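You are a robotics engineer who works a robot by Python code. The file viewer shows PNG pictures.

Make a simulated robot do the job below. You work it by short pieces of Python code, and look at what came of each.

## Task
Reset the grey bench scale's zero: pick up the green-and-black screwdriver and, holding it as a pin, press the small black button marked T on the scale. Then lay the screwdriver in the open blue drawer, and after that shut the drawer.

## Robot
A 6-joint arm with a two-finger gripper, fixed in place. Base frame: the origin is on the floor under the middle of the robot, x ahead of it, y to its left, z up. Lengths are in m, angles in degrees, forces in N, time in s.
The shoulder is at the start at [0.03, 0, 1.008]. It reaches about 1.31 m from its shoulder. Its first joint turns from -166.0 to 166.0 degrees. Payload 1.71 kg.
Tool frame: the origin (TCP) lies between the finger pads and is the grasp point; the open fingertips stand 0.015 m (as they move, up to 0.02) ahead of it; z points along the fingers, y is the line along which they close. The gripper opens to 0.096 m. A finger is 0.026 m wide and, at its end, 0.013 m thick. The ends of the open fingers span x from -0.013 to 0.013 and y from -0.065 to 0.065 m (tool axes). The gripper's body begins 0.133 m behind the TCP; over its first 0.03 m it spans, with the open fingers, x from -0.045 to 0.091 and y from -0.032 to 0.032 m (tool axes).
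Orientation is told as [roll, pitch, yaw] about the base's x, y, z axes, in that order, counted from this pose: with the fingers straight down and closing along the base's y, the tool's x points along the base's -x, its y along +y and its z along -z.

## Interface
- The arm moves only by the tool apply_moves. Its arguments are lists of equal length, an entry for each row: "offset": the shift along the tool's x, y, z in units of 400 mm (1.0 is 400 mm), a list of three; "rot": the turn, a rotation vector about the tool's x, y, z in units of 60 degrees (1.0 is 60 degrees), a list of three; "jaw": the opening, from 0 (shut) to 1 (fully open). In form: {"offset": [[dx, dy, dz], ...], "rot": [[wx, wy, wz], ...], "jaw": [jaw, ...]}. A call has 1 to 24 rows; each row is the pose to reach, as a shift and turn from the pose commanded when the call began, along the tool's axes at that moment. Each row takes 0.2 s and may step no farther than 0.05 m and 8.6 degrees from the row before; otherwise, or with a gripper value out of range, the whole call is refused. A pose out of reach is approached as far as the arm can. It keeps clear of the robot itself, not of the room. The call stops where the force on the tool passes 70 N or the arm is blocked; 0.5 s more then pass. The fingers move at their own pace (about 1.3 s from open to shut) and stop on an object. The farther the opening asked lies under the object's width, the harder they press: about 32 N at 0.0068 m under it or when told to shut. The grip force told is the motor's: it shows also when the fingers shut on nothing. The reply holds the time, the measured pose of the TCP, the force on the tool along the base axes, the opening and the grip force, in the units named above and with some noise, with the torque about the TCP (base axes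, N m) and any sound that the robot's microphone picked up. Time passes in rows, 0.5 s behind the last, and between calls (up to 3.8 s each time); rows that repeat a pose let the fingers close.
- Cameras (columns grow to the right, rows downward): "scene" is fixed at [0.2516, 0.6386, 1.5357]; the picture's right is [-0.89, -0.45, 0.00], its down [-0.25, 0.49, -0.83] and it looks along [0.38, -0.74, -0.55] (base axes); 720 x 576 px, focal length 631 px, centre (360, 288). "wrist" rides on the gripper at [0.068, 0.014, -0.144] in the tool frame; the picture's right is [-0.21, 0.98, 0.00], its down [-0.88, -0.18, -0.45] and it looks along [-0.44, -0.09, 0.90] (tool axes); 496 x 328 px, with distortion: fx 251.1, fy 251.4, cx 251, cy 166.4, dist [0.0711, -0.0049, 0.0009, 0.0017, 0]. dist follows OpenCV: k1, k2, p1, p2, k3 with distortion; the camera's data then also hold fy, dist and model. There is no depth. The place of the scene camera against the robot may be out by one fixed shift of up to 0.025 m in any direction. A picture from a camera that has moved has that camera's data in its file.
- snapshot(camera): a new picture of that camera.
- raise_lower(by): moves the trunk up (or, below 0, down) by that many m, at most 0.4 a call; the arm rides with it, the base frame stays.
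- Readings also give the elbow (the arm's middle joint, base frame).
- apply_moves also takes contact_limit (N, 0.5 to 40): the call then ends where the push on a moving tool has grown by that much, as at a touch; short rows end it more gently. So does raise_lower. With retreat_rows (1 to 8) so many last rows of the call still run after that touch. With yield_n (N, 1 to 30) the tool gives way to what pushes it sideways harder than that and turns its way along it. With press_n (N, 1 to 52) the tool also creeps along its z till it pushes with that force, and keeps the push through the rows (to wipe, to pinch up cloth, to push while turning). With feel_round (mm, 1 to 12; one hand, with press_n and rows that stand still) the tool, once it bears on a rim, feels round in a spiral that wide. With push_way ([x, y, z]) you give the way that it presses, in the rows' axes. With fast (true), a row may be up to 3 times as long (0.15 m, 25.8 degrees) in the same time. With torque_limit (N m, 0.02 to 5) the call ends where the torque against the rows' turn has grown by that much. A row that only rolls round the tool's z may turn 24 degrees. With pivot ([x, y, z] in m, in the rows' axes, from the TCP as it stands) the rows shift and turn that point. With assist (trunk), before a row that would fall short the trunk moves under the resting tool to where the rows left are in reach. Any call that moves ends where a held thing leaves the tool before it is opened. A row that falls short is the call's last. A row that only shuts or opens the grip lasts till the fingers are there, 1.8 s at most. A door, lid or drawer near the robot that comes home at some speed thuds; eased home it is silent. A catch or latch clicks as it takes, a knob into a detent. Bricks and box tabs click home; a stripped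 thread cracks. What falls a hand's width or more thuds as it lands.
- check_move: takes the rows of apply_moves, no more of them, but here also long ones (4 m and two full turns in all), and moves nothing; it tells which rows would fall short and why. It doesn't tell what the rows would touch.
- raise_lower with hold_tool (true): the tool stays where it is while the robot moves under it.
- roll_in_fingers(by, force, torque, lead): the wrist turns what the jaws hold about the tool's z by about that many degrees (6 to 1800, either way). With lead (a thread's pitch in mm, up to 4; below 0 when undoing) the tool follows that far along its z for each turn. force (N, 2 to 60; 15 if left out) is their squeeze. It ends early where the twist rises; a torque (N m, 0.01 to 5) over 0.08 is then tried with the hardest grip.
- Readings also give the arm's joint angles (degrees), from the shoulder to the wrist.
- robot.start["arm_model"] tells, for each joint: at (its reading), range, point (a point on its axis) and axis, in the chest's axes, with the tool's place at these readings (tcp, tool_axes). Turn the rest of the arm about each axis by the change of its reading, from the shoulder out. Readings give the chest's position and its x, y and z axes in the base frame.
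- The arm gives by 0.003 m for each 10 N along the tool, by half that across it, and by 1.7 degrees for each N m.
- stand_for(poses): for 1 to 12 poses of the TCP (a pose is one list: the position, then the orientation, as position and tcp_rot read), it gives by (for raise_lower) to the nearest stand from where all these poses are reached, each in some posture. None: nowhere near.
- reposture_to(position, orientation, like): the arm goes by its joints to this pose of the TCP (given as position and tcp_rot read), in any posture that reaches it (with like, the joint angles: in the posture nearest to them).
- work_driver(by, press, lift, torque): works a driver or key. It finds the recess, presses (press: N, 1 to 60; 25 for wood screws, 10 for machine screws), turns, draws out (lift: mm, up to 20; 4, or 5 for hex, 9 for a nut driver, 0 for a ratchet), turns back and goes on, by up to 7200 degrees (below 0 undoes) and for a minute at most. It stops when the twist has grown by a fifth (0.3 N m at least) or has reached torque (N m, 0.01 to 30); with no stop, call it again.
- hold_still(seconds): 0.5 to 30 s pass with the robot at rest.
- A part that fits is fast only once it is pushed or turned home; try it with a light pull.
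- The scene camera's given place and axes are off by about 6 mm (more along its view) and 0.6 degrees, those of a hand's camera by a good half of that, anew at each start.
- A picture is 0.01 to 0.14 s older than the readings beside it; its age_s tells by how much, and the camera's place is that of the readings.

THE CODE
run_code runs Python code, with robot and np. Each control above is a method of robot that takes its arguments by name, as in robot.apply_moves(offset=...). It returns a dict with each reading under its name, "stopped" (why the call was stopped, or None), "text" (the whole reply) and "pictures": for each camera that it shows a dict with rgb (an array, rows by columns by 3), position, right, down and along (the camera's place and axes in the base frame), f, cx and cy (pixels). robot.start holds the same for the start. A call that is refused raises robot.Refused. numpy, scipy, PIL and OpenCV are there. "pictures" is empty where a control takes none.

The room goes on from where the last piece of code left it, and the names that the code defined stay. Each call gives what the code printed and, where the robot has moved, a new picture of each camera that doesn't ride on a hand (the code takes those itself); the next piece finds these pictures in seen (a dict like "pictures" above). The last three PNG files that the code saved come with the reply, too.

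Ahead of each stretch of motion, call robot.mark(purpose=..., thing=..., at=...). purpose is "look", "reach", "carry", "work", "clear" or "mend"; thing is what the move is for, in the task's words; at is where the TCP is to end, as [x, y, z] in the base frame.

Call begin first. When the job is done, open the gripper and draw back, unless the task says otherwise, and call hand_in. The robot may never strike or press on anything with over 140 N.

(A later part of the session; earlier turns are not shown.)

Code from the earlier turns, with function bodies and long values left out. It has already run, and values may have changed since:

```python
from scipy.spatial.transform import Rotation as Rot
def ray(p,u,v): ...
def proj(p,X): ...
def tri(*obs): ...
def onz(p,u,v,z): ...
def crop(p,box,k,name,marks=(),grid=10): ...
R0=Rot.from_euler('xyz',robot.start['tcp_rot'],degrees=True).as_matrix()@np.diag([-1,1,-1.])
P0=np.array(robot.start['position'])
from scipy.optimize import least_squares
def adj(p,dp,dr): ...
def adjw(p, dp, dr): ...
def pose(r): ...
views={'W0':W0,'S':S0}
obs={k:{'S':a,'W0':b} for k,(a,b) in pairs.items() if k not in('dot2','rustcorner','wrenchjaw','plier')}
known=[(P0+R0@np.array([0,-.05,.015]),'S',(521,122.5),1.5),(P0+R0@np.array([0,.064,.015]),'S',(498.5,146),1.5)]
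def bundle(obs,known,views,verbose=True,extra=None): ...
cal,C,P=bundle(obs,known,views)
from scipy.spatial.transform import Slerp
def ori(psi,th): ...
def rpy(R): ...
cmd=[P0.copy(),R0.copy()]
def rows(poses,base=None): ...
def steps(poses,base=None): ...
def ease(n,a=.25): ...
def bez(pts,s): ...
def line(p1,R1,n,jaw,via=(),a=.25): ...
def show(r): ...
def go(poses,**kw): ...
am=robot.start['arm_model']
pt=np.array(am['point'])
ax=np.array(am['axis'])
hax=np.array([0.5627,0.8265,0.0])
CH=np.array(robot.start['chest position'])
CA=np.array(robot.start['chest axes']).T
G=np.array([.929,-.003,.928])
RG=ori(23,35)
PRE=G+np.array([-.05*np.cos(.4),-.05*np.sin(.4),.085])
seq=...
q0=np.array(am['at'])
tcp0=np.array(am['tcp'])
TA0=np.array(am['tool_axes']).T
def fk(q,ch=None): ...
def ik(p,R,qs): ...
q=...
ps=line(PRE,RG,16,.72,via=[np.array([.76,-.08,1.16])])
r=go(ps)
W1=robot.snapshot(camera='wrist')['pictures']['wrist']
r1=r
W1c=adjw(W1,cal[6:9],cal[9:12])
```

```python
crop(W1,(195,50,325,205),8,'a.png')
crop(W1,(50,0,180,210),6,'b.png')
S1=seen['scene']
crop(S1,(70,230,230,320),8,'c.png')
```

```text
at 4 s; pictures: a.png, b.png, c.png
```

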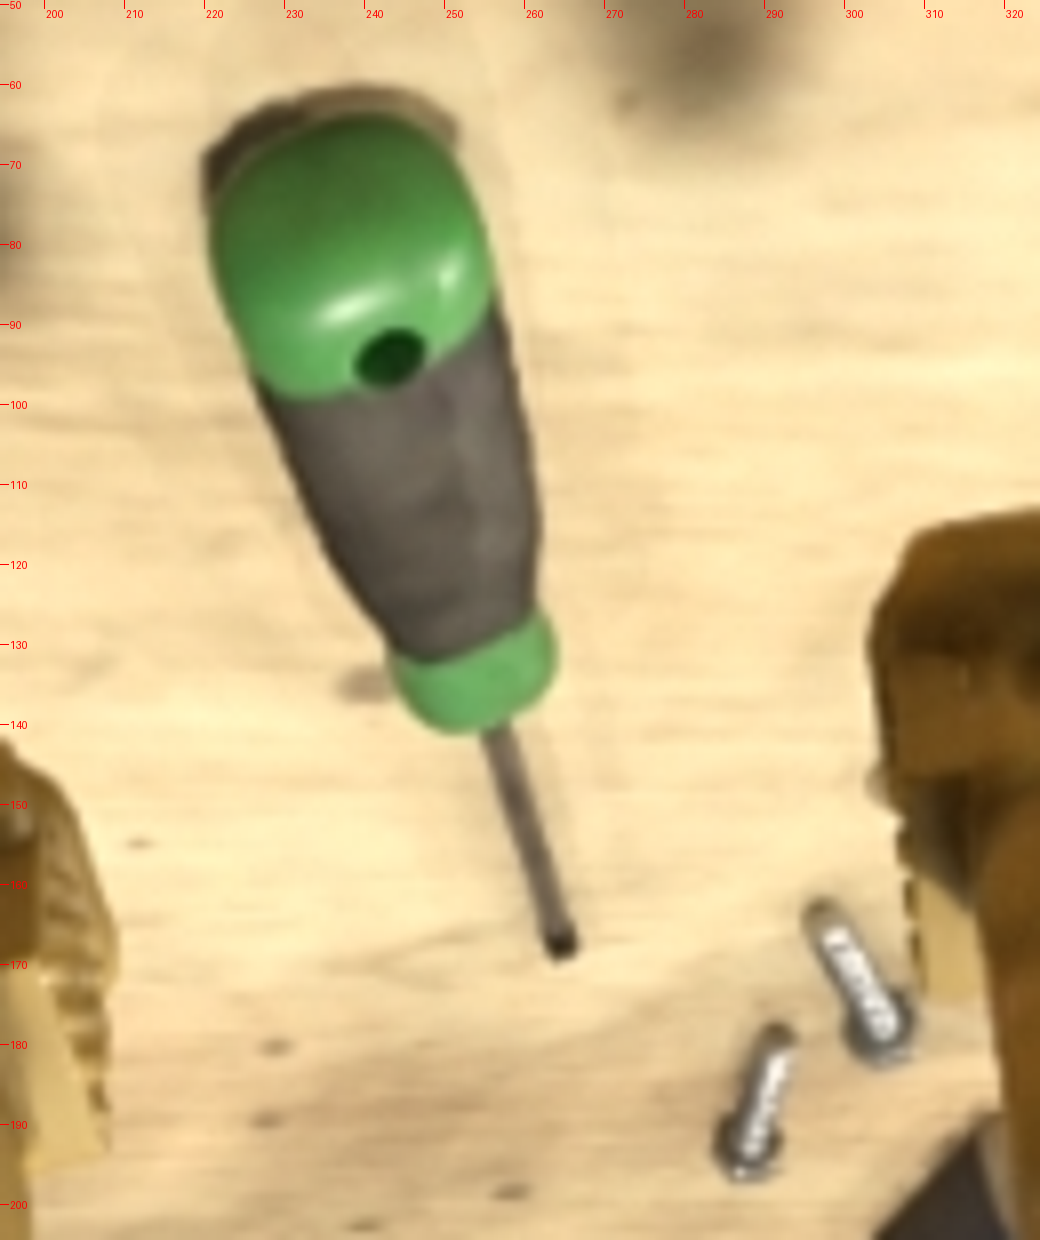

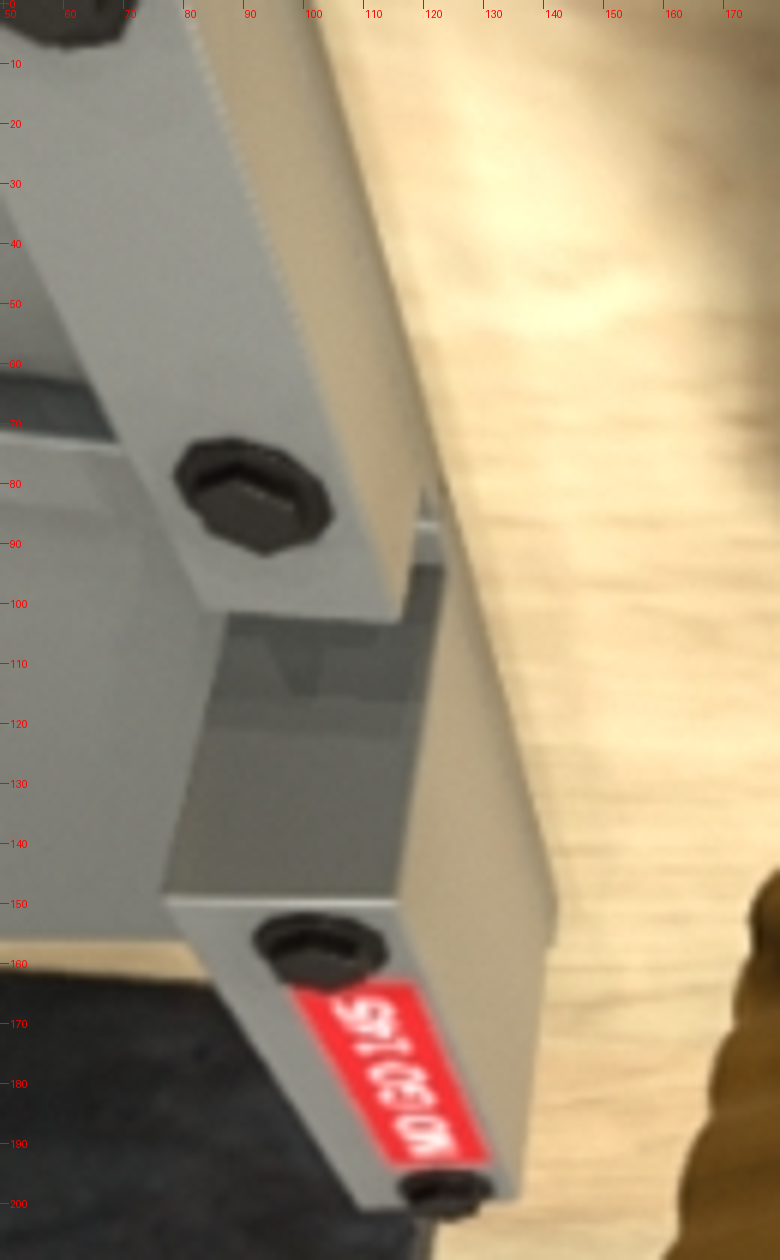

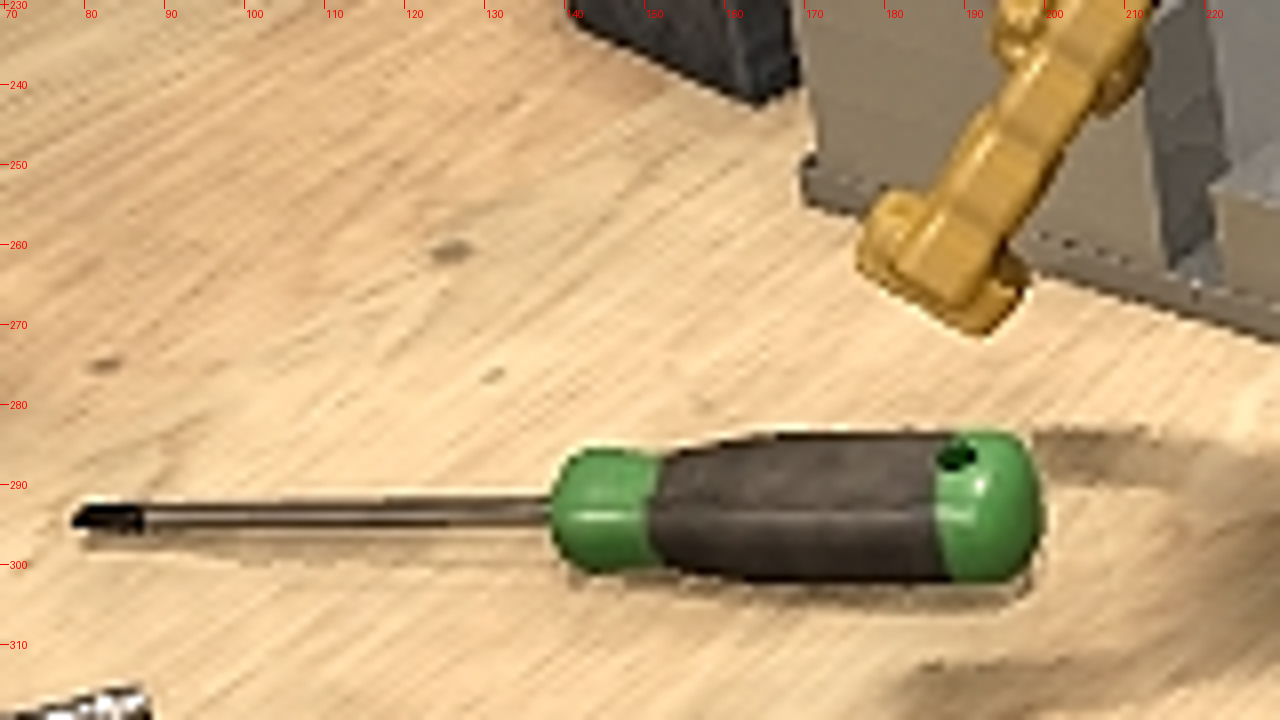

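```python
views['W1']=W1
obs.pop('neck')
obs['tip']['W1']=(264.8,169); obs['hole']['W1']=(243.2,94.3); obs['hole']['S']=(189,286.3)
obs['jb1']={'S':(234,251.5),'W1':(91.5,82.5)}
obs['jb2']={'S':(210.4,228.8),'W1':(102.7,158)}
obs['jb3']={'S':(174,219.2),'W1':(123.5,198.4)}
obs['spot']={'S':(125.7,260.9),'W1':(240,135),'W0':(413,281)}
obs['spot2']={'S':(82.5,275),'W1':(228.8,180.3)}
for n in('spot','spot2'):
    print(n,tri(*[(adj(views[v],cal[:3],cal[3:6]) if v=='S' else adjw(views[v],cal[6:9],cal[9:12]),*uv) for v,uv in obs[n].items()]))
print('spot W0/W1',tri((C['W0'],413,281),(W1c,240,135)))
for uv in[(125.7,260.9),(82.5,275),(131,276.3)]:
    X=onz(C['S'],*uv,.902);print(uv,X.round(3),proj(W1c,X),proj(C['W0'],X))
```

```text
spot (array([0.99646345, 0.00178483, 0.92877917]), [0.0369, 0.0162, 0.0207])
spot2 (array([1.13048208, 0.01072656, 0.90288546]), [0.0011, 0.0011])
spot W0/W1 (array([0.9890161 , 0.0026623 , 0.91133364]), [0.0022, 0.0022])
(125.7, 260.9) [ 1.097 -0.062  0.902] [[185.30599869 169.45483909]] [[383.1895652  310.60404629]]
(82.5, 275) [1.13  0.011 0.902] [[229.02984273 179.09296125]] [[412.64221966 316.21841872]]
(131, 276.3) [ 1.049 -0.026  0.902] [[211.63344117 153.0302085 ]] [[397.83112228 296.7595577 ]]
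at 4 s; pictures: none, as the robot has not moved
```

```python
obs['spot']={'W1':(240,135),'W0':(413,281)}
obs['spot3']={'S':(131,276.3),'W1':(211.8,155)}
def flat(P):
    z=np.array([P[n][2] for n in('spot','spot2','spot3','knotdot','dot1')]);return (z-z.mean())/.001
cal,C,P=bundle(obs,known,views,extra=flat)
zb=np.mean([P[n][2] for n in('spot2','spot3','knotdot','dot1')]);print(zb)
# axis: centre-line points
cl={'S':[(85,294.2),(110,293.7),(137,293.2),(145,293.3),(170,292.9),(190,292.8)],
    'W1':[(264.3,167),(260.3,154),(256.3,141),(253.5,132),(247,112),(241,92),(238,80)]}
def f(x):
    A,B=x[:3],x[3:];u=(B-A)/np.linalg.norm(B-A);r=[]
    for v,L in cl.items():
        for uv in L:
            o,d=ray(C[v],*uv);n=np.cross(d,u);n/=np.linalg.norm(n);r.append((A-o)@n/.0005)
    r+=list(proj(C['S'],A)[0]-(200,292.8))+list(proj(C['S'],B)[0]-(78.6,294.2))+list(proj(C['W1'],B)[0]-(264.8,169))
    return r
sol=least_squares(f,[.888,-.022,.917,1.08,.063,.908]);A,B=sol.x[:3],sol.x[3:]
u=(B-A)/np.linalg.norm(B-A);print(A,B,np.linalg.norm(B-A),np.degrees(np.arctan2(u[1],u[0])),np.degrees(np.arcsin(u[2])),sol.fun.round(1))
for s_ in(.015,.03,.045,.06,.075,.09,.105): print(s_,(A+u*s_).round(4),proj(C['S'],A+u*s_).round(1))
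o=C['S']['position'];print('diam',18.8/630.8*((A+u*.03-o)@C['S']['along']))
```

```text
scene [-0.0056  0.0078 -0.0147] [0.29 0.14 0.05] wrist [ 0.      0.0014 -0.0024] [-0.22 -0.13  0.54] cost 4.7
tip [1.092  0.0639 0.9041] {'S': [-0.0, -0.1], 'W0': [-0.2, -0.1], 'W1': [0.1, 0.1]}
hole [ 0.9072 -0.0123  0.9306] {'S': [0.0, 0.1], 'W0': [0.1, 0.2], 'W1': [-0.0, -0.0]}
bolt1 [ 0.8395 -0.3062  0.9392] {'S': [0.1, 0.1], 'W0': [0.0, 0.1]}
bolt2 [ 0.899  -0.3058  0.9393] {'S': [-0.0, -0.0], 'W0': [-0.0, -0.0]}
bolt3 [ 0.9472 -0.3063  0.9738] {'S': [0.0, 0.0], 'W0': [0.0, 0.0]}
knotdot [ 0.7008 -0.024   0.8989] {'S': [0.3, 0.3], 'W0': [0.1, 0.7]}
dot1 [0.7674 0.0488 0.8988] {'S': [-0.0, -0.1], 'W0': [0.0, -0.1]}
drcornerTopOut [ 0.4777 -0.405   0.8523] {'S': [0.1, 0.0], 'W0': [0.0, 0.1]}
drcornerTopIn [ 0.4932 -0.4063  0.8523] {'S': [0.0, 0.0], 'W0': [0.0, 0.0]}
hfootR [ 0.4753 -0.1017  0.7969] {'S': [-0.5, -0.2], 'W0': [-0.2, -0.7]}
hfootL [0.4751 0.0227 0.7966] {'S': [0.1, 0.0], 'W0': [0.0, 0.1]}
jb1 [ 0.8972 -0.1263  0.9422] {'S': [-0.2, -0.2], 'W1': [-0.0, -0.1]}
jb2 [ 0.9445 -0.1266  0.9762] {'S': [0.1, 0.2], 'W1': [-0.0, 0.1]}
jb3 [ 1.0299 -0.1273  0.9752] {'S': [0.0, 0.1], 'W1': [-0.0, 0.0]}
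spot [1.0087 0.0072 0.8989] {'W1': [0.2, -0.1], 'W0': [-0.3, 0.2]}
spot2 [1.1411 0.0114 0.8989] {'S': [-0.0, -0.0], 'W1': [-0.0, -0.1]}
spot3 [ 1.0588 -0.0257  0.8989] {'S': [-0.0, -0.0], 'W1': [-0.0, -0.0]}
known [-0.4 -0.5]
known [ 0.7 -0. ]
0.8988742166285284
[ 0.89349861 -0.02116323  0.91690212] [1.09216844 0.06393343 0.90363782] 0.21653426098221834 23.187002566777846 -3.511980999138285 [ 0.4 -0.1 -0.6  0.1 -0.2  0.4  0.1  0.1  0.1  0.  -0.7 -0.4  0.8 -0.
 -0.3 -0.  -0.1  0.1 -0.1]
0.015 [ 0.9073 -0.0153  0.916 ] [[191.4 292.7]]
0.03 [ 0.921  -0.0094  0.9151] [[182.9 292.8]]
0.045 [ 0.9348 -0.0035  0.9141] [[174.4 292.9]]
0.06 [0.9485 0.0024 0.9132] [[165.9 293. ]]
0.075 [0.9623 0.0083 0.9123] [[157.4 293.1]]
0.09 [0.9761 0.0142 0.9114] [[149.  293.2]]
0.105 [0.9898 0.0201 0.9105] [[140.6 293.3]]
diam 0.03211727252414661
at 4 s; pictures: none, as the robot has not moved
```

```python
cmd[0]=np.array(r1['position'])
G=A+u*.04;G[2]=.9258;RG=ori(23.2,35)
robot.mark(purpose='reach',thing='green-and-black screwdriver',at=G.tolist())
ps=line(G,RG,7,.62,via=[G+np.array([-.012,-.005,.04])],a=.4)
r=go(ps)
W2=robot.snapshot(camera='wrist')['pictures']['wrist']
if r['stopped'] is None and np.linalg.norm(r['wrist_force'])<8:
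    r=go([(G,RG,0.0)])
    r=r
W3=robot.snapshot(camera='wrist')['pictures']['wrist'];r3=r
crop(W2,(130,60,380,300),4,'a.png',grid=20)
crop(W3,(130,60,380,300),4,'b.png',grid=20)
```

```text
err mm [0.4 0.5 0.3] deg [-0.04  0.09 -0.2 ]
t: 6.1
position: [0.9306, -0.0049, 0.9261]
tcp_rot: [0.0, -34.9, 23.0]
wrist_force: [0.1, -0.3, 0.2]
moment: [-0.01, -0.01, -0.02]
gripper_width: 0.06
grip_force: 0.1
joint angles: [4.6, 34.3, 0.0, 126.6, 18.1, 58.7, -32.7]
elbow: [0.3084, -0.0224, 1.4196]
joints allow a turn about the tool's z of: [200.0, -140.0]
trunk travel left (down, up): [-0.175, 0.215]
chest position: [0.0154, -0.0005, 1.0084]
chest axes: [[0.9999, -0.0001, -0.0159], [0.0001, 1.0, 0.0], [0.0159, 0.0, 0.9999]]
err mm [0.  0.3 0.4] deg [ 0.23 -0.12  0.12]
t: 7.2
position: [0.9302, -0.0051, 0.9262]
tcp_rot: [0.2, -35.2, 23.2]
wrist_force: [-0.8, 0.4, 1.7]
mean force: [-0.35, 0.12, 0.49]
moment: [0.04, -0.09, 0.03]
gripper_width: 0.0336
grip_force: 32.1
joint angles: [4.8, 34.3, 0.0, 126.7, 18.8, 58.6, -33.5]
elbow: [0.3115, -0.0204, 1.4216]
joints allow a turn about the tool's z of: [200.0, -140.0]
trunk travel left (down, up): [-0.175, 0.215]
chest position: [0.0153, -0.0005, 1.0084]
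chest axes: [[0.9999, 0.0, -0.0157], [0.0, 1.0, 0.0], [0.0157, 0.0, 0.9999]]
at 7 s; pictures: scene, a.png, b.png
```

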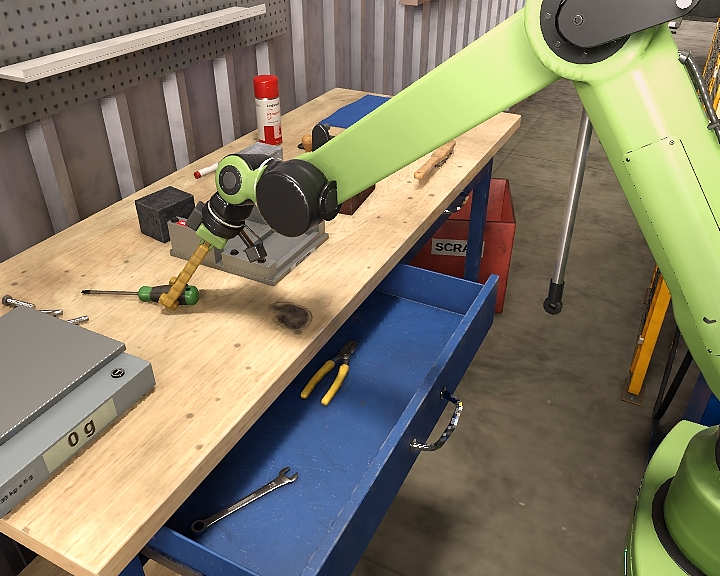

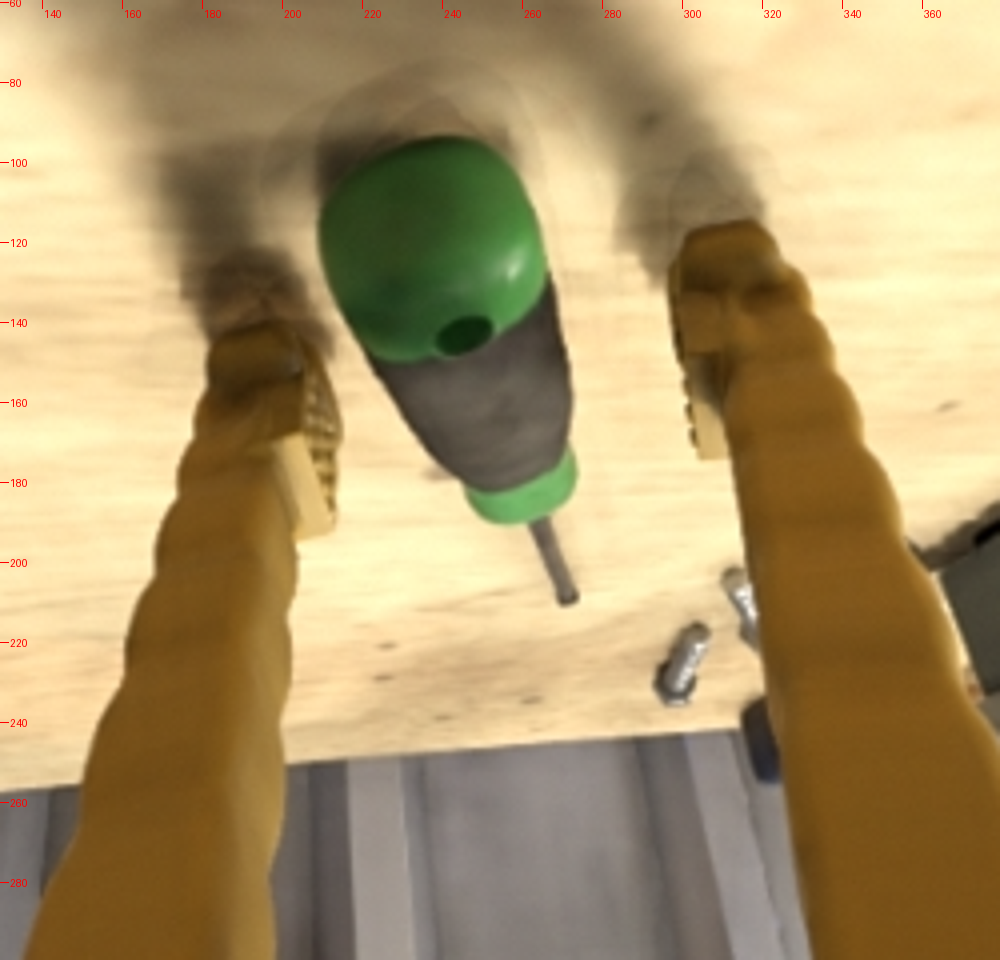

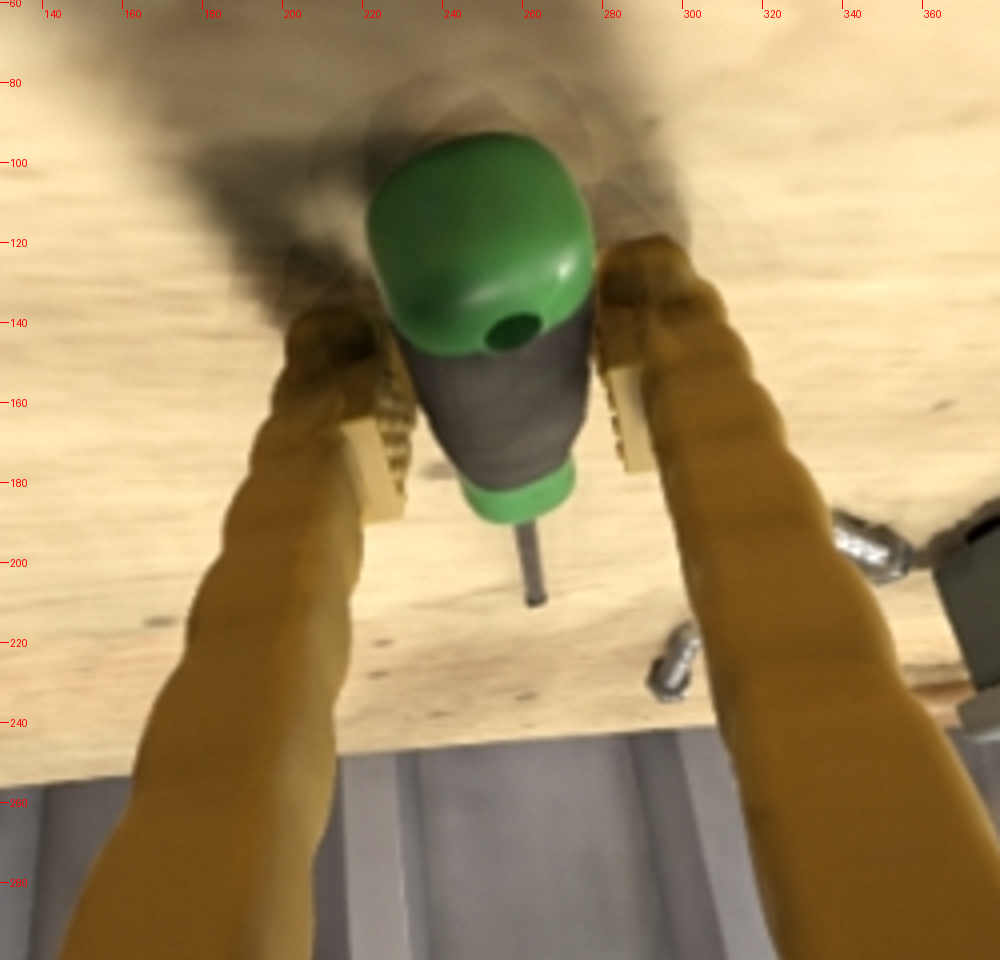

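```python
S3=seen['scene']
crop(S3,(70,240,230,325),8,'a.png')
crop(W3,(215,85,295,220),8,'b.png')
crop(W2,(205,85,285,220),8,'c.png')
```

```text
at 7 s; pictures: a.png, b.png, c.png
```

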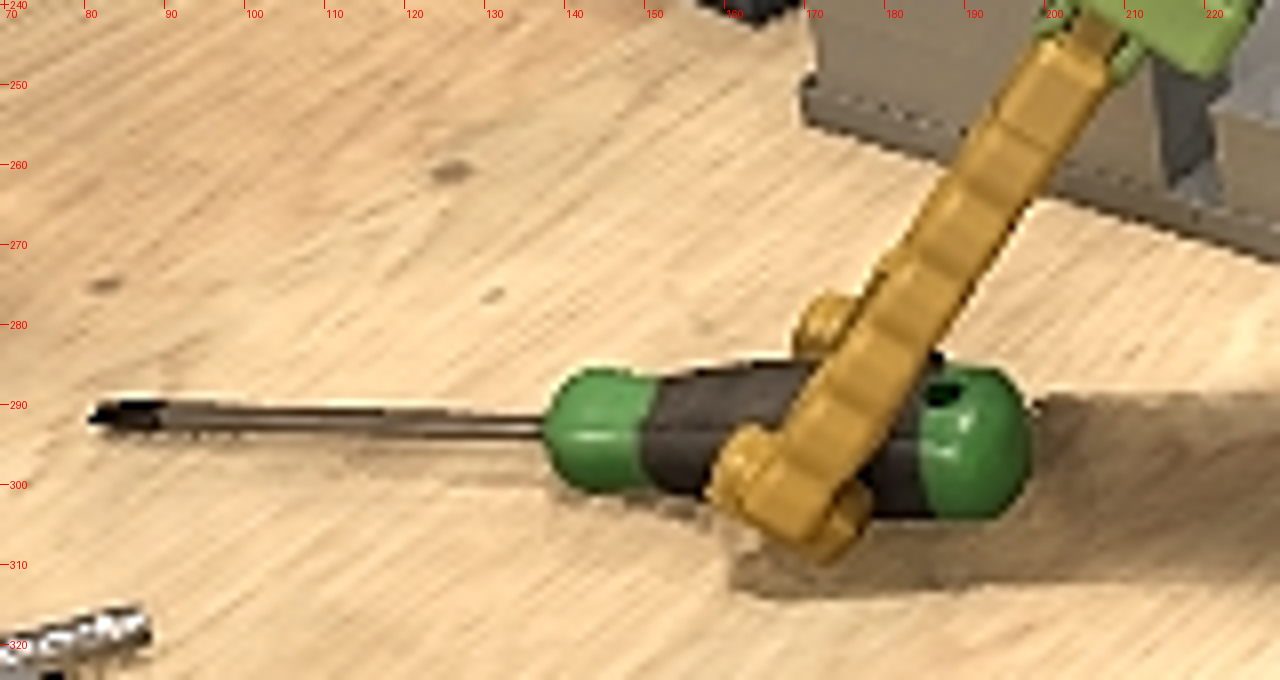

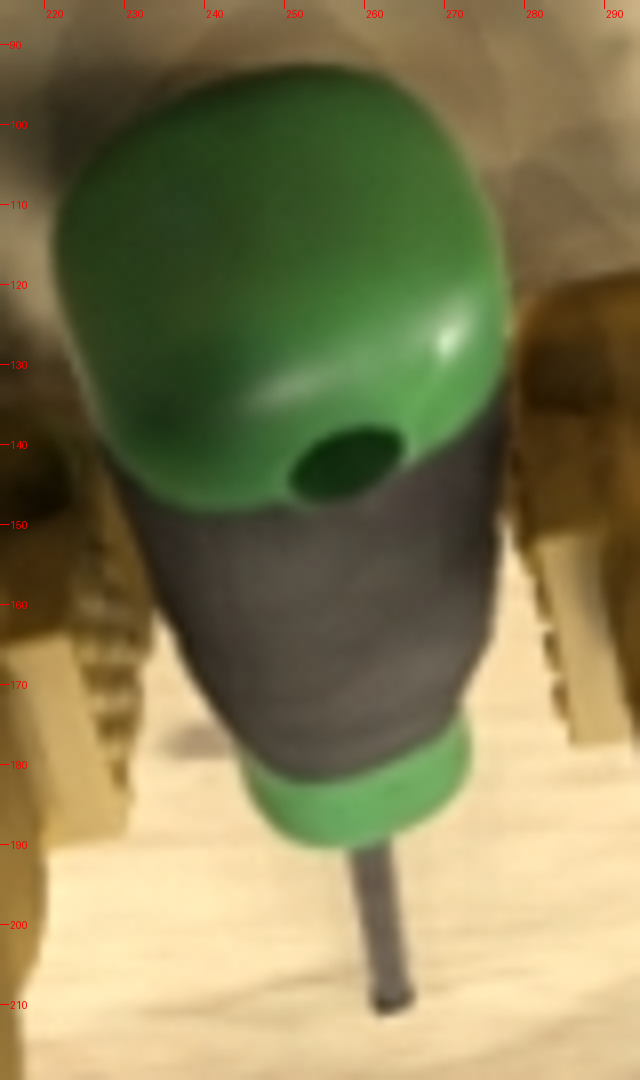

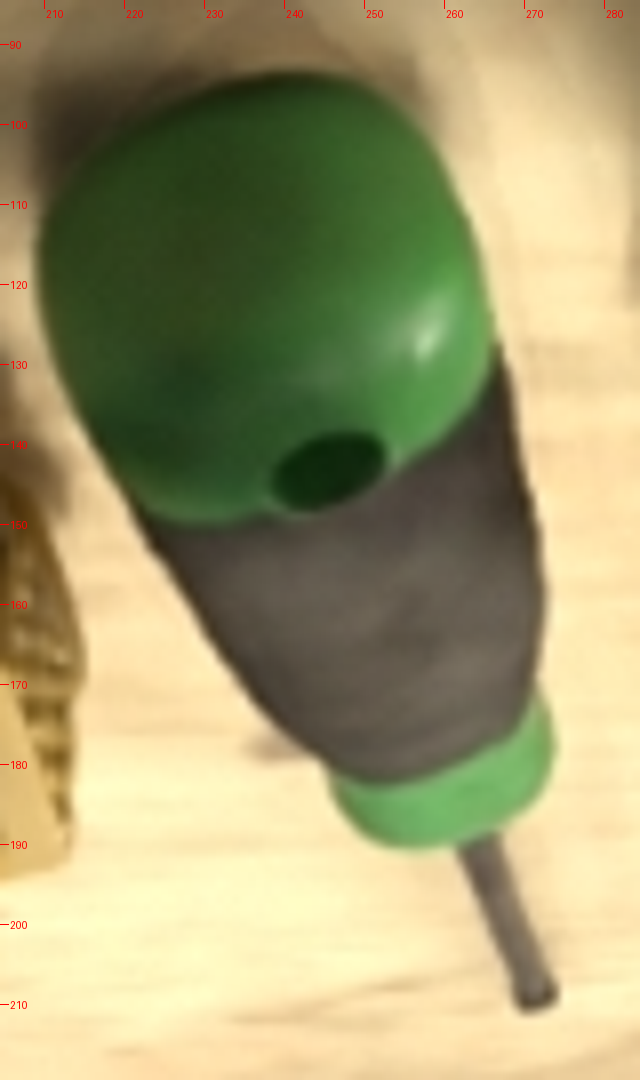

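```python
views['W2']=W2;views['W3']=W3
obs['tip']['W2']=(271.5,210);obs['hole']['W2']=(245.5,143.5)
obs['tip3']={'S':(80.6,291.5),'W3':(263.4,210.2)}
obs['hole3']={'S':(187.3,288.6),'W3':(257.8,142.6)}
obs['spot']['W2']=(241,177.7)
obs['spot2']['W2']=(226.3,220.7);obs['spot2']['W3']=(224.7,220)
cal,C,P=bundle(obs,known,views,extra=flat)
cl={'S':[(86,291.2),(110,292),(137,293),(145,293.3),(190,294.8)],
    'W3':[(263.2,208),(260.8,191),(258.8,178),(254.5,158),(249,120)]}
def f(x):
    A,B=x[:3],x[3:];u=(B-A)/np.linalg.norm(B-A);r=[]
    for v,L in cl.items():
        for uv in L:
            o,d=ray(C[v],*uv);n=np.cross(d,u);n/=np.linalg.norm(n);r.append((A-o)@n/.0005)
    r+=list(proj(C['S'],A)[0]-(198.5,295))+list(proj(C['S'],B)[0]-(80.6,291.5))+list(proj(C['W3'],B)[0]-(263.4,210.2))
    return r
sol=least_squares(f,np.r_[A,B]);A3,B3=sol.x[:3],sol.x[3:]
u3=(B3-A3)/np.linalg.norm(B3-A3);print(A3,B3,np.linalg.norm(B3-A3),np.degrees(np.arctan2(u3[1],u3[0])),np.degrees(np.arcsin(u3[2])),sol.fun.round(1))
p3,R3=pose(r3)
tipT=R3.T@(B3-p3);buttT=R3.T@(A3-p3);uT=R3.T@u3;print(tipT,buttT,uT)
# scale corner: vertical edge
for z in(.900,.904,.908):
    bot=onz(C['S'],155.5,383.5,z);o,d=ray(C['S'],150.2,362)
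    t=np.linalg.lstsq(d[:2,None],(bot-o)[:2],rcond=None)[0][0];top=o+d*t
    print(z,bot.round(4),top.round(4),onz(C['S'],117.2,371.6,top[2]+.002).round(4))
```

```text
scene [-0.0064  0.0113 -0.013 ] [0.33 0.1  0.02] wrist [ 0.0001  0.0022 -0.003 ] [-0.17 -0.22  0.56] cost 8.1
tip [1.0959 0.0642 0.9019] {'S': [0.0, 0.3], 'W0': [-0.2, 0.0], 'W1': [-0.2, -0.1], 'W2': [0.2, 0.4]}
hole [ 0.9097 -0.0121  0.9283] {'S': [0.1, 0.6], 'W0': [-0.0, -0.0], 'W1': [-0.3, -0.3], 'W2': [0.1, 0.3]}
bolt1 [ 0.8413 -0.3072  0.9379] {'S': [0.1, 0.1], 'W0': [0.0, 0.1]}
bolt2 [ 0.9011 -0.3069  0.938 ] {'S': [0.0, 0.0], 'W0': [0.0, 0.0]}
bolt3 [ 0.9495 -0.3074  0.9726] {'S': [0.0, 0.1], 'W0': [0.0, 0.1]}
knotdot [ 0.7023 -0.0237  0.8972] {'S': [0.3, 0.3], 'W0': [0.1, 0.7]}
dot1 [0.7693 0.0493 0.8971] {'S': [-0.0, -0.1], 'W0': [0.0, -0.0]}
drcornerTopOut [ 0.4779 -0.4065  0.8501] {'S': [0.1, 0.0], 'W0': [0.0, 0.1]}
drcornerTopIn [ 0.4935 -0.4078  0.85  ] {'S': [0.0, 0.0], 'W0': [0.0, 0.0]}
hfootR [ 0.4757 -0.1015  0.7947] {'S': [-0.5, -0.2], 'W0': [-0.2, -0.7]}
hfootL [0.4755 0.0234 0.7945] {'S': [0.1, 0.0], 'W0': [0.0, 0.1]}
jb1 [ 0.9004 -0.1282  0.9395] {'S': [0.0, 0.0], 'W1': [0.0, 0.0]}
jb2 [ 0.9484 -0.1284  0.9743] {'S': [0.0, 0.0], 'W1': [-0.0, 0.0]}
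jb3 [ 1.0339 -0.1289  0.9739] {'S': [-0.0, -0.1], 'W1': [0.0, -0.1]}
spot [1.0114 0.0076 0.8971] {'W1': [0.3, -0.2], 'W0': [-0.1, 0.2], 'W2': [-0.1, 0.1]}
spot2 [1.1456 0.0109 0.8972] {'S': [-0.0, -0.1], 'W1': [-0.3, 0.0], 'W2': [-0.3, 0.6], 'W3': [0.7, -0.8]}
spot3 [ 1.0624 -0.0259  0.8972] {'S': [0.0, 0.1], 'W1': [-0.0, 0.0]}
tip3 [1.1013 0.0551 0.9016] {'S': [-0.1, -0.5], 'W3': [0.1, -0.3]}
hole3 [ 0.9091 -0.0064  0.9292] {'S': [-0.2, -0.4], 'W3': [0.0, -0.1]}
known [-0.7 -0.6]
known [ 0.6 -0.2]
[ 0.894107   -0.01460275  0.91473372] [1.10092753 0.0552662  0.90187775] 0.2186816864748801 18.666205790943806 -3.3702768613412646 [-0.1 -0.2  0.1  0.2 -0.  -0.4  0.5  0.7 -0.9  0.1 -0.   0.1 -0.  -0.5
  0.3 -0.2]
[-0.13363998 -0.01220492  0.1239957 ] [ 0.0367768   0.00552577 -0.01189184] [-0.7792915  -0.08107993  0.62139425]
0.9 [0.8196 0.1772 0.9   ] [0.8197 0.1773 0.9407] [0.8441 0.2151 0.9427]
0.904 [0.8159 0.1803 0.904 ] [0.816  0.1803 0.9444] [0.8403 0.2179 0.9464]
0.908 [0.8122 0.1833 0.908 ] [0.8123 0.1834 0.9482] [0.8364 0.2207 0.9502]
at 7 s; pictures: none, as the robot has not moved
```

```python
BT=np.array([.840,.217,.946])
def align(R,uT,target):
    a=R@uT;v=np.cross(a,target);return Rot.from_rotvec(v/np.linalg.norm(v)*np.arccos(a@target)).as_matrix()@R
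RP=align(ori(100,-52),uT,np.array([0,0,-1.]))
HOV=BT+[0,0,.035]-RP@tipT
print(HOV,rpy(RP),'wrist',HOV-.252*RP[:,2])
crop(W3,(0,0,496,328),3,'a.png',grid=20,marks=proj(C['W3'],[[1.3,.42,.9],[1.3,.42,1.1],[1.0,.42,1.1]]))
for uv in[(420,200),(480,320),(440,220),(495,200)]:
    o,d=ray(C['W1'],*uv);print(uv,o.round(2),d.round(2),(o+d*(1.3-o[0])/d[0]).round(2))
```

```text
[0.84016342 0.2308707  1.16318429] [  7.43399277  51.19575114 105.82909759] wrist [0.81841528 0.42711078 1.31977564]
(420, 200) [ 0.75 -0.06  1.1 ] [ 0.63  0.73 -0.24] [1.3  0.58 0.89]
(480, 320) [ 0.75 -0.06  1.1 ] [0.66 0.75 0.08] [1.3  0.57 1.17]
(440, 220) [ 0.75 -0.06  1.1 ] [ 0.63  0.76 -0.17] [1.3  0.61 0.95]
(495, 200) [ 0.75 -0.06  1.1 ] [ 0.52  0.83 -0.19] [1.3  0.83 0.89]
at 7 s; pictures: a.png
```

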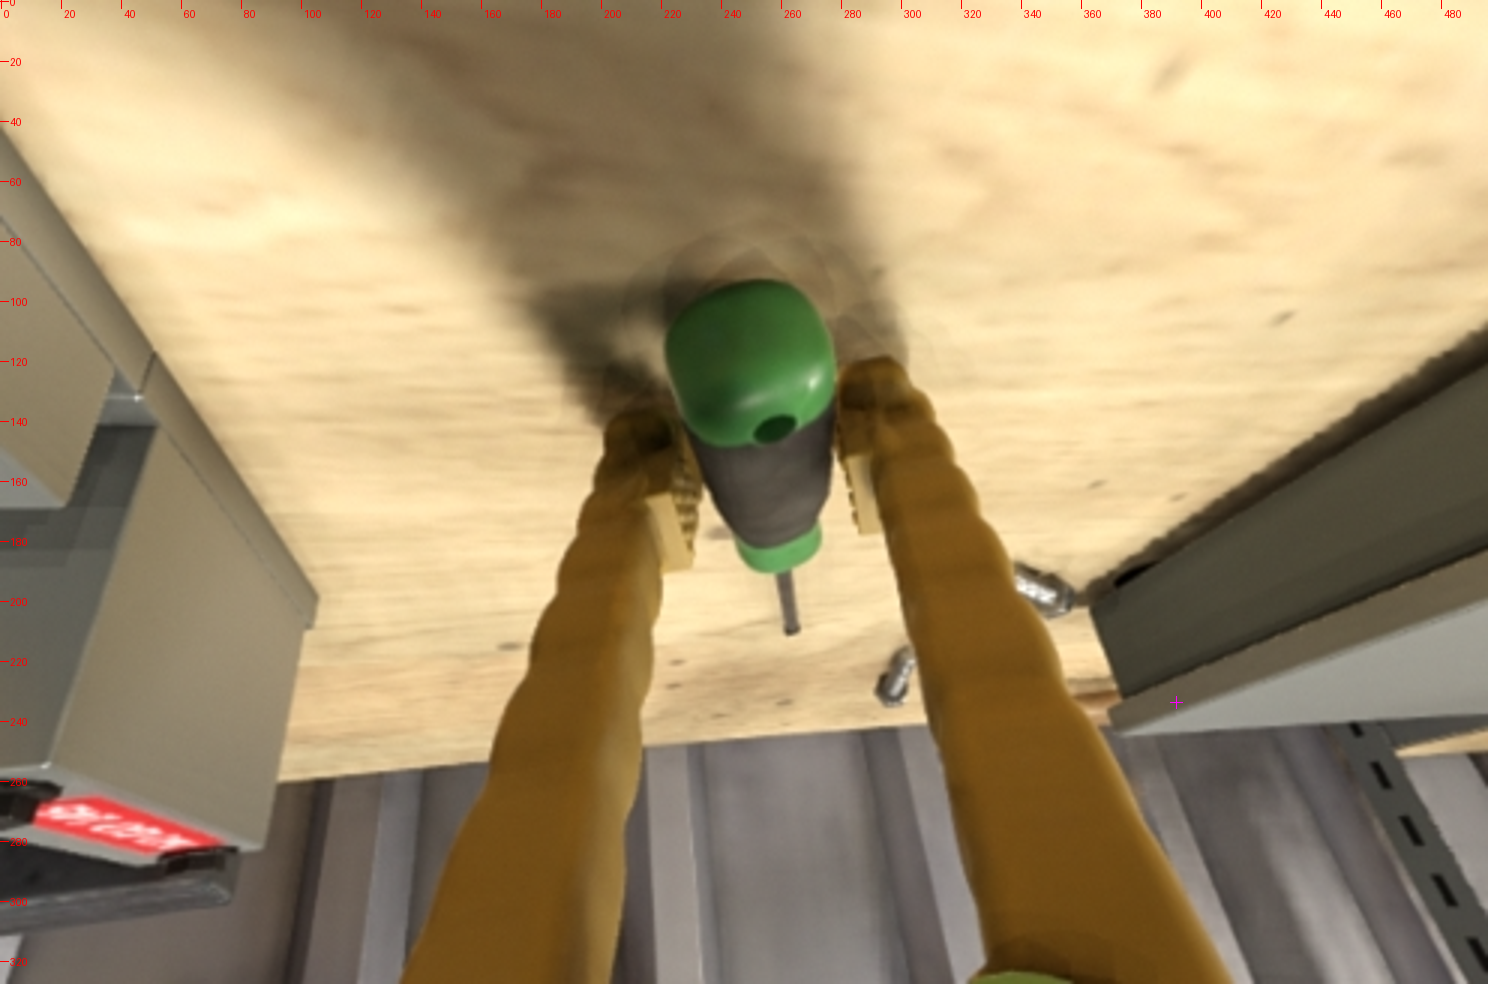

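```python
s1=[(424.5,212),(432,226.5),(440,241),(448,257),(457,274),(467,292),(478,312)]
s3=[(451,242),(460,257.5),(470,276),(481.5,296),(494,318)]
for k in range(0,3):
    print(k,[ (tri((C['W1'],*s1[i+k]),(C['W3'],*s3[i]))[0].round(2).tolist(),tri((C['W1'],*s1[i+k]),(C['W3'],*s3[i]))[1][0]) for i in range(4)])
RP=align(ori(110,-52),uT,np.array([0,0,-1.]))
HOV=BT+[0,0,.035]-RP@tipT
def carry():
    p0,r0=cmd;sl=Slerp([0,1],Rot.from_matrix([r0,RP]));out=[]
    for s in ease(24,.22):
        p=bez([p0,p0+[0,0,.17],np.array([.86,.13,1.22]),HOV],s)
        k=np.clip((s-.04)/.96,0,1)
        out.append((p,sl(k).as_matrix(),0.))
    return out
ps=carry()
print(steps(ps).max(0))
for p,R,j in ps: print(p.round(3),'tip',(p+R@tipT).round(3),'wrist',(p-.252*R[:,2]).round(3))
print(robot.check_move(**rows(ps))['text'])
```

```text
0 [([1.28, 0.54, 0.93], 0.0013), ([1.3, 0.57, 0.96], 0.0001), ([1.3, 0.57, 1.0], 0.0008), ([1.3, 0.57, 1.04], 0.0001)]
1 [([1.6, 0.93, 0.88], 0.0076), ([1.63, 0.96, 0.93], 0.0085), ([1.62, 0.95, 1.0], 0.0086), ([1.6, 0.93, 1.06], 0.0087)]
2 [([1.94, 1.33, 0.85], 0.0318), ([1.82, 1.19, 0.95], 0.0352), ([1.9, 1.29, 1.02], 0.0341), ([1.97, 1.37, 1.1], 0.0324)]
[0.02332608 6.13062554]
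[ 0.93  -0.005  0.93 ] tip [1.101 0.055 0.905] wrist [ 0.797 -0.062  1.136]
[ 0.93  -0.005  0.94 ] tip [1.101 0.055 0.915] wrist [ 0.797 -0.062  1.147]
[ 0.929 -0.004  0.957] tip [1.098 0.06  0.927] wrist [ 0.802 -0.057  1.167]
[ 0.928 -0.001  0.978] tip [1.092 0.07  0.938] wrist [ 0.81  -0.047  1.195]
[0.926 0.003 1.   ] tip [1.083 0.081 0.949] wrist [ 0.818 -0.033  1.225]
[0.923 0.01  1.022] tip [1.073 0.093 0.959] wrist [ 0.826 -0.016  1.253]
[0.919 0.018 1.043] tip [1.061 0.105 0.969] wrist [0.832 0.004 1.28 ]
[0.914 0.027 1.063] tip [1.047 0.117 0.977] wrist [0.837 0.026 1.303]
[0.909 0.037 1.082] tip [1.033 0.129 0.984] wrist [0.84  0.05  1.324]
[0.904 0.049 1.099] tip [1.018 0.14  0.99 ] wrist [0.843 0.076 1.342]
[0.898 0.061 1.115] tip [1.002 0.151 0.994] wrist [0.844 0.103 1.358]
[0.892 0.075 1.13 ] tip [0.986 0.161 0.998] wrist [0.844 0.132 1.37 ]
[0.886 0.089 1.142] tip [0.969 0.17  1.001] wrist [0.842 0.161 1.38 ]
[0.88  0.104 1.153] tip [0.953 0.179 1.003] wrist [0.839 0.191 1.386]
[0.874 0.119 1.162] tip [0.936 0.187 1.004] wrist [0.836 0.222 1.389]
[0.868 0.135 1.169] tip [0.92  0.194 1.004] wrist [0.831 0.252 1.389]
[0.862 0.151 1.174] tip [0.904 0.2   1.003] wrist [0.825 0.282 1.386]
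[0.856 0.167 1.177] tip [0.889 0.205 1.001] wrist [0.818 0.312 1.379]
[0.851 0.183 1.177] tip [0.875 0.209 0.998] wrist [0.81  0.34  1.369]
[0.846 0.198 1.175] tip [0.863 0.213 0.994] wrist [0.802 0.367 1.357]
[0.842 0.212 1.172] tip [0.853 0.215 0.989] wrist [0.794 0.389 1.344]
[0.84  0.222 1.168] tip [0.846 0.216 0.985] wrist [0.788 0.406 1.331]
[0.838 0.228 1.164] tip [0.841 0.217 0.982] wrist [0.784 0.417 1.323]
[0.838 0.231 1.163] tip [0.84  0.217 0.981] wrist [0.782 0.42  1.32 ]
every row is in reach
at 7 s; pictures: scene
```

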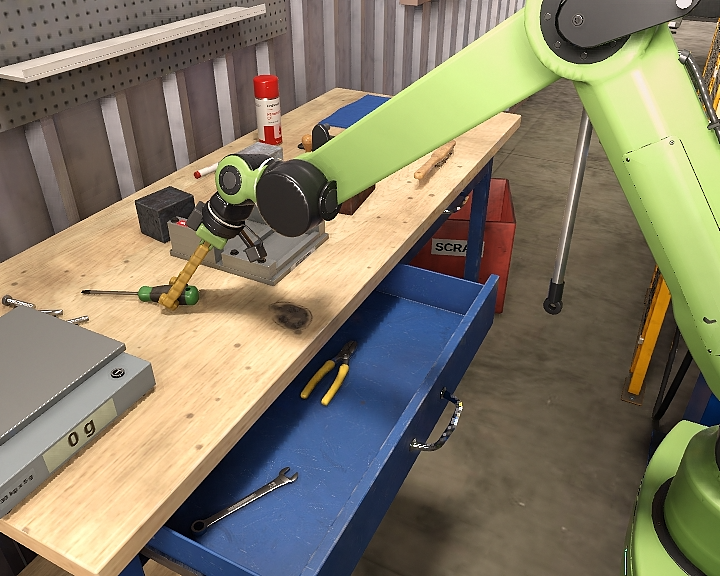

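```python
robot.mark(purpose='carry',thing='screwdriver, tip down over the T button',at=HOV.tolist())
r=go(ps);r4=r
W4=robot.snapshot(camera='wrist')['pictures']['wrist']
W4c=adjw(W4,cal[6:9],cal[9:12]);p4,R4=pose(r4)
crop(W4,(0,0,496,328),3,'a.png',grid=20,marks=proj(W4c,[BT,p4+R4@tipT]))
crop(W4,(225,175,305,255),12,'b.png')
```

```text
err mm [ 0.2 -0.2  1.8] deg [-0.   -0.23  0.13]
t: 12.4
position: [0.838, 0.2305, 1.165]
tcp_rot: [7.1, 51.3, 115.7]
wrist_force: [0.3, -0.1, -0.3]
moment: [-0.01, 0.01, 0.0]
gripper_width: 0.0336
grip_force: 31.6
joint angles: [-29.9, 35.4, 0.0, 100.2, -51.2, 100.0, -86.6]
elbow: [0.2826, 0.1429, 1.415]
joints allow a turn about the tool's z of: [260.0, -80.0]
trunk travel left (down, up): [-0.175, 0.215]
chest position: [0.0154, -0.0003, 1.0084]
chest axes: [[0.9999, 0.0, -0.0158], [0.0, 1.0, -0.0003], [0.0158, 0.0003, 0.9999]]
at 12 s; pictures: scene, a.png, b.png
```

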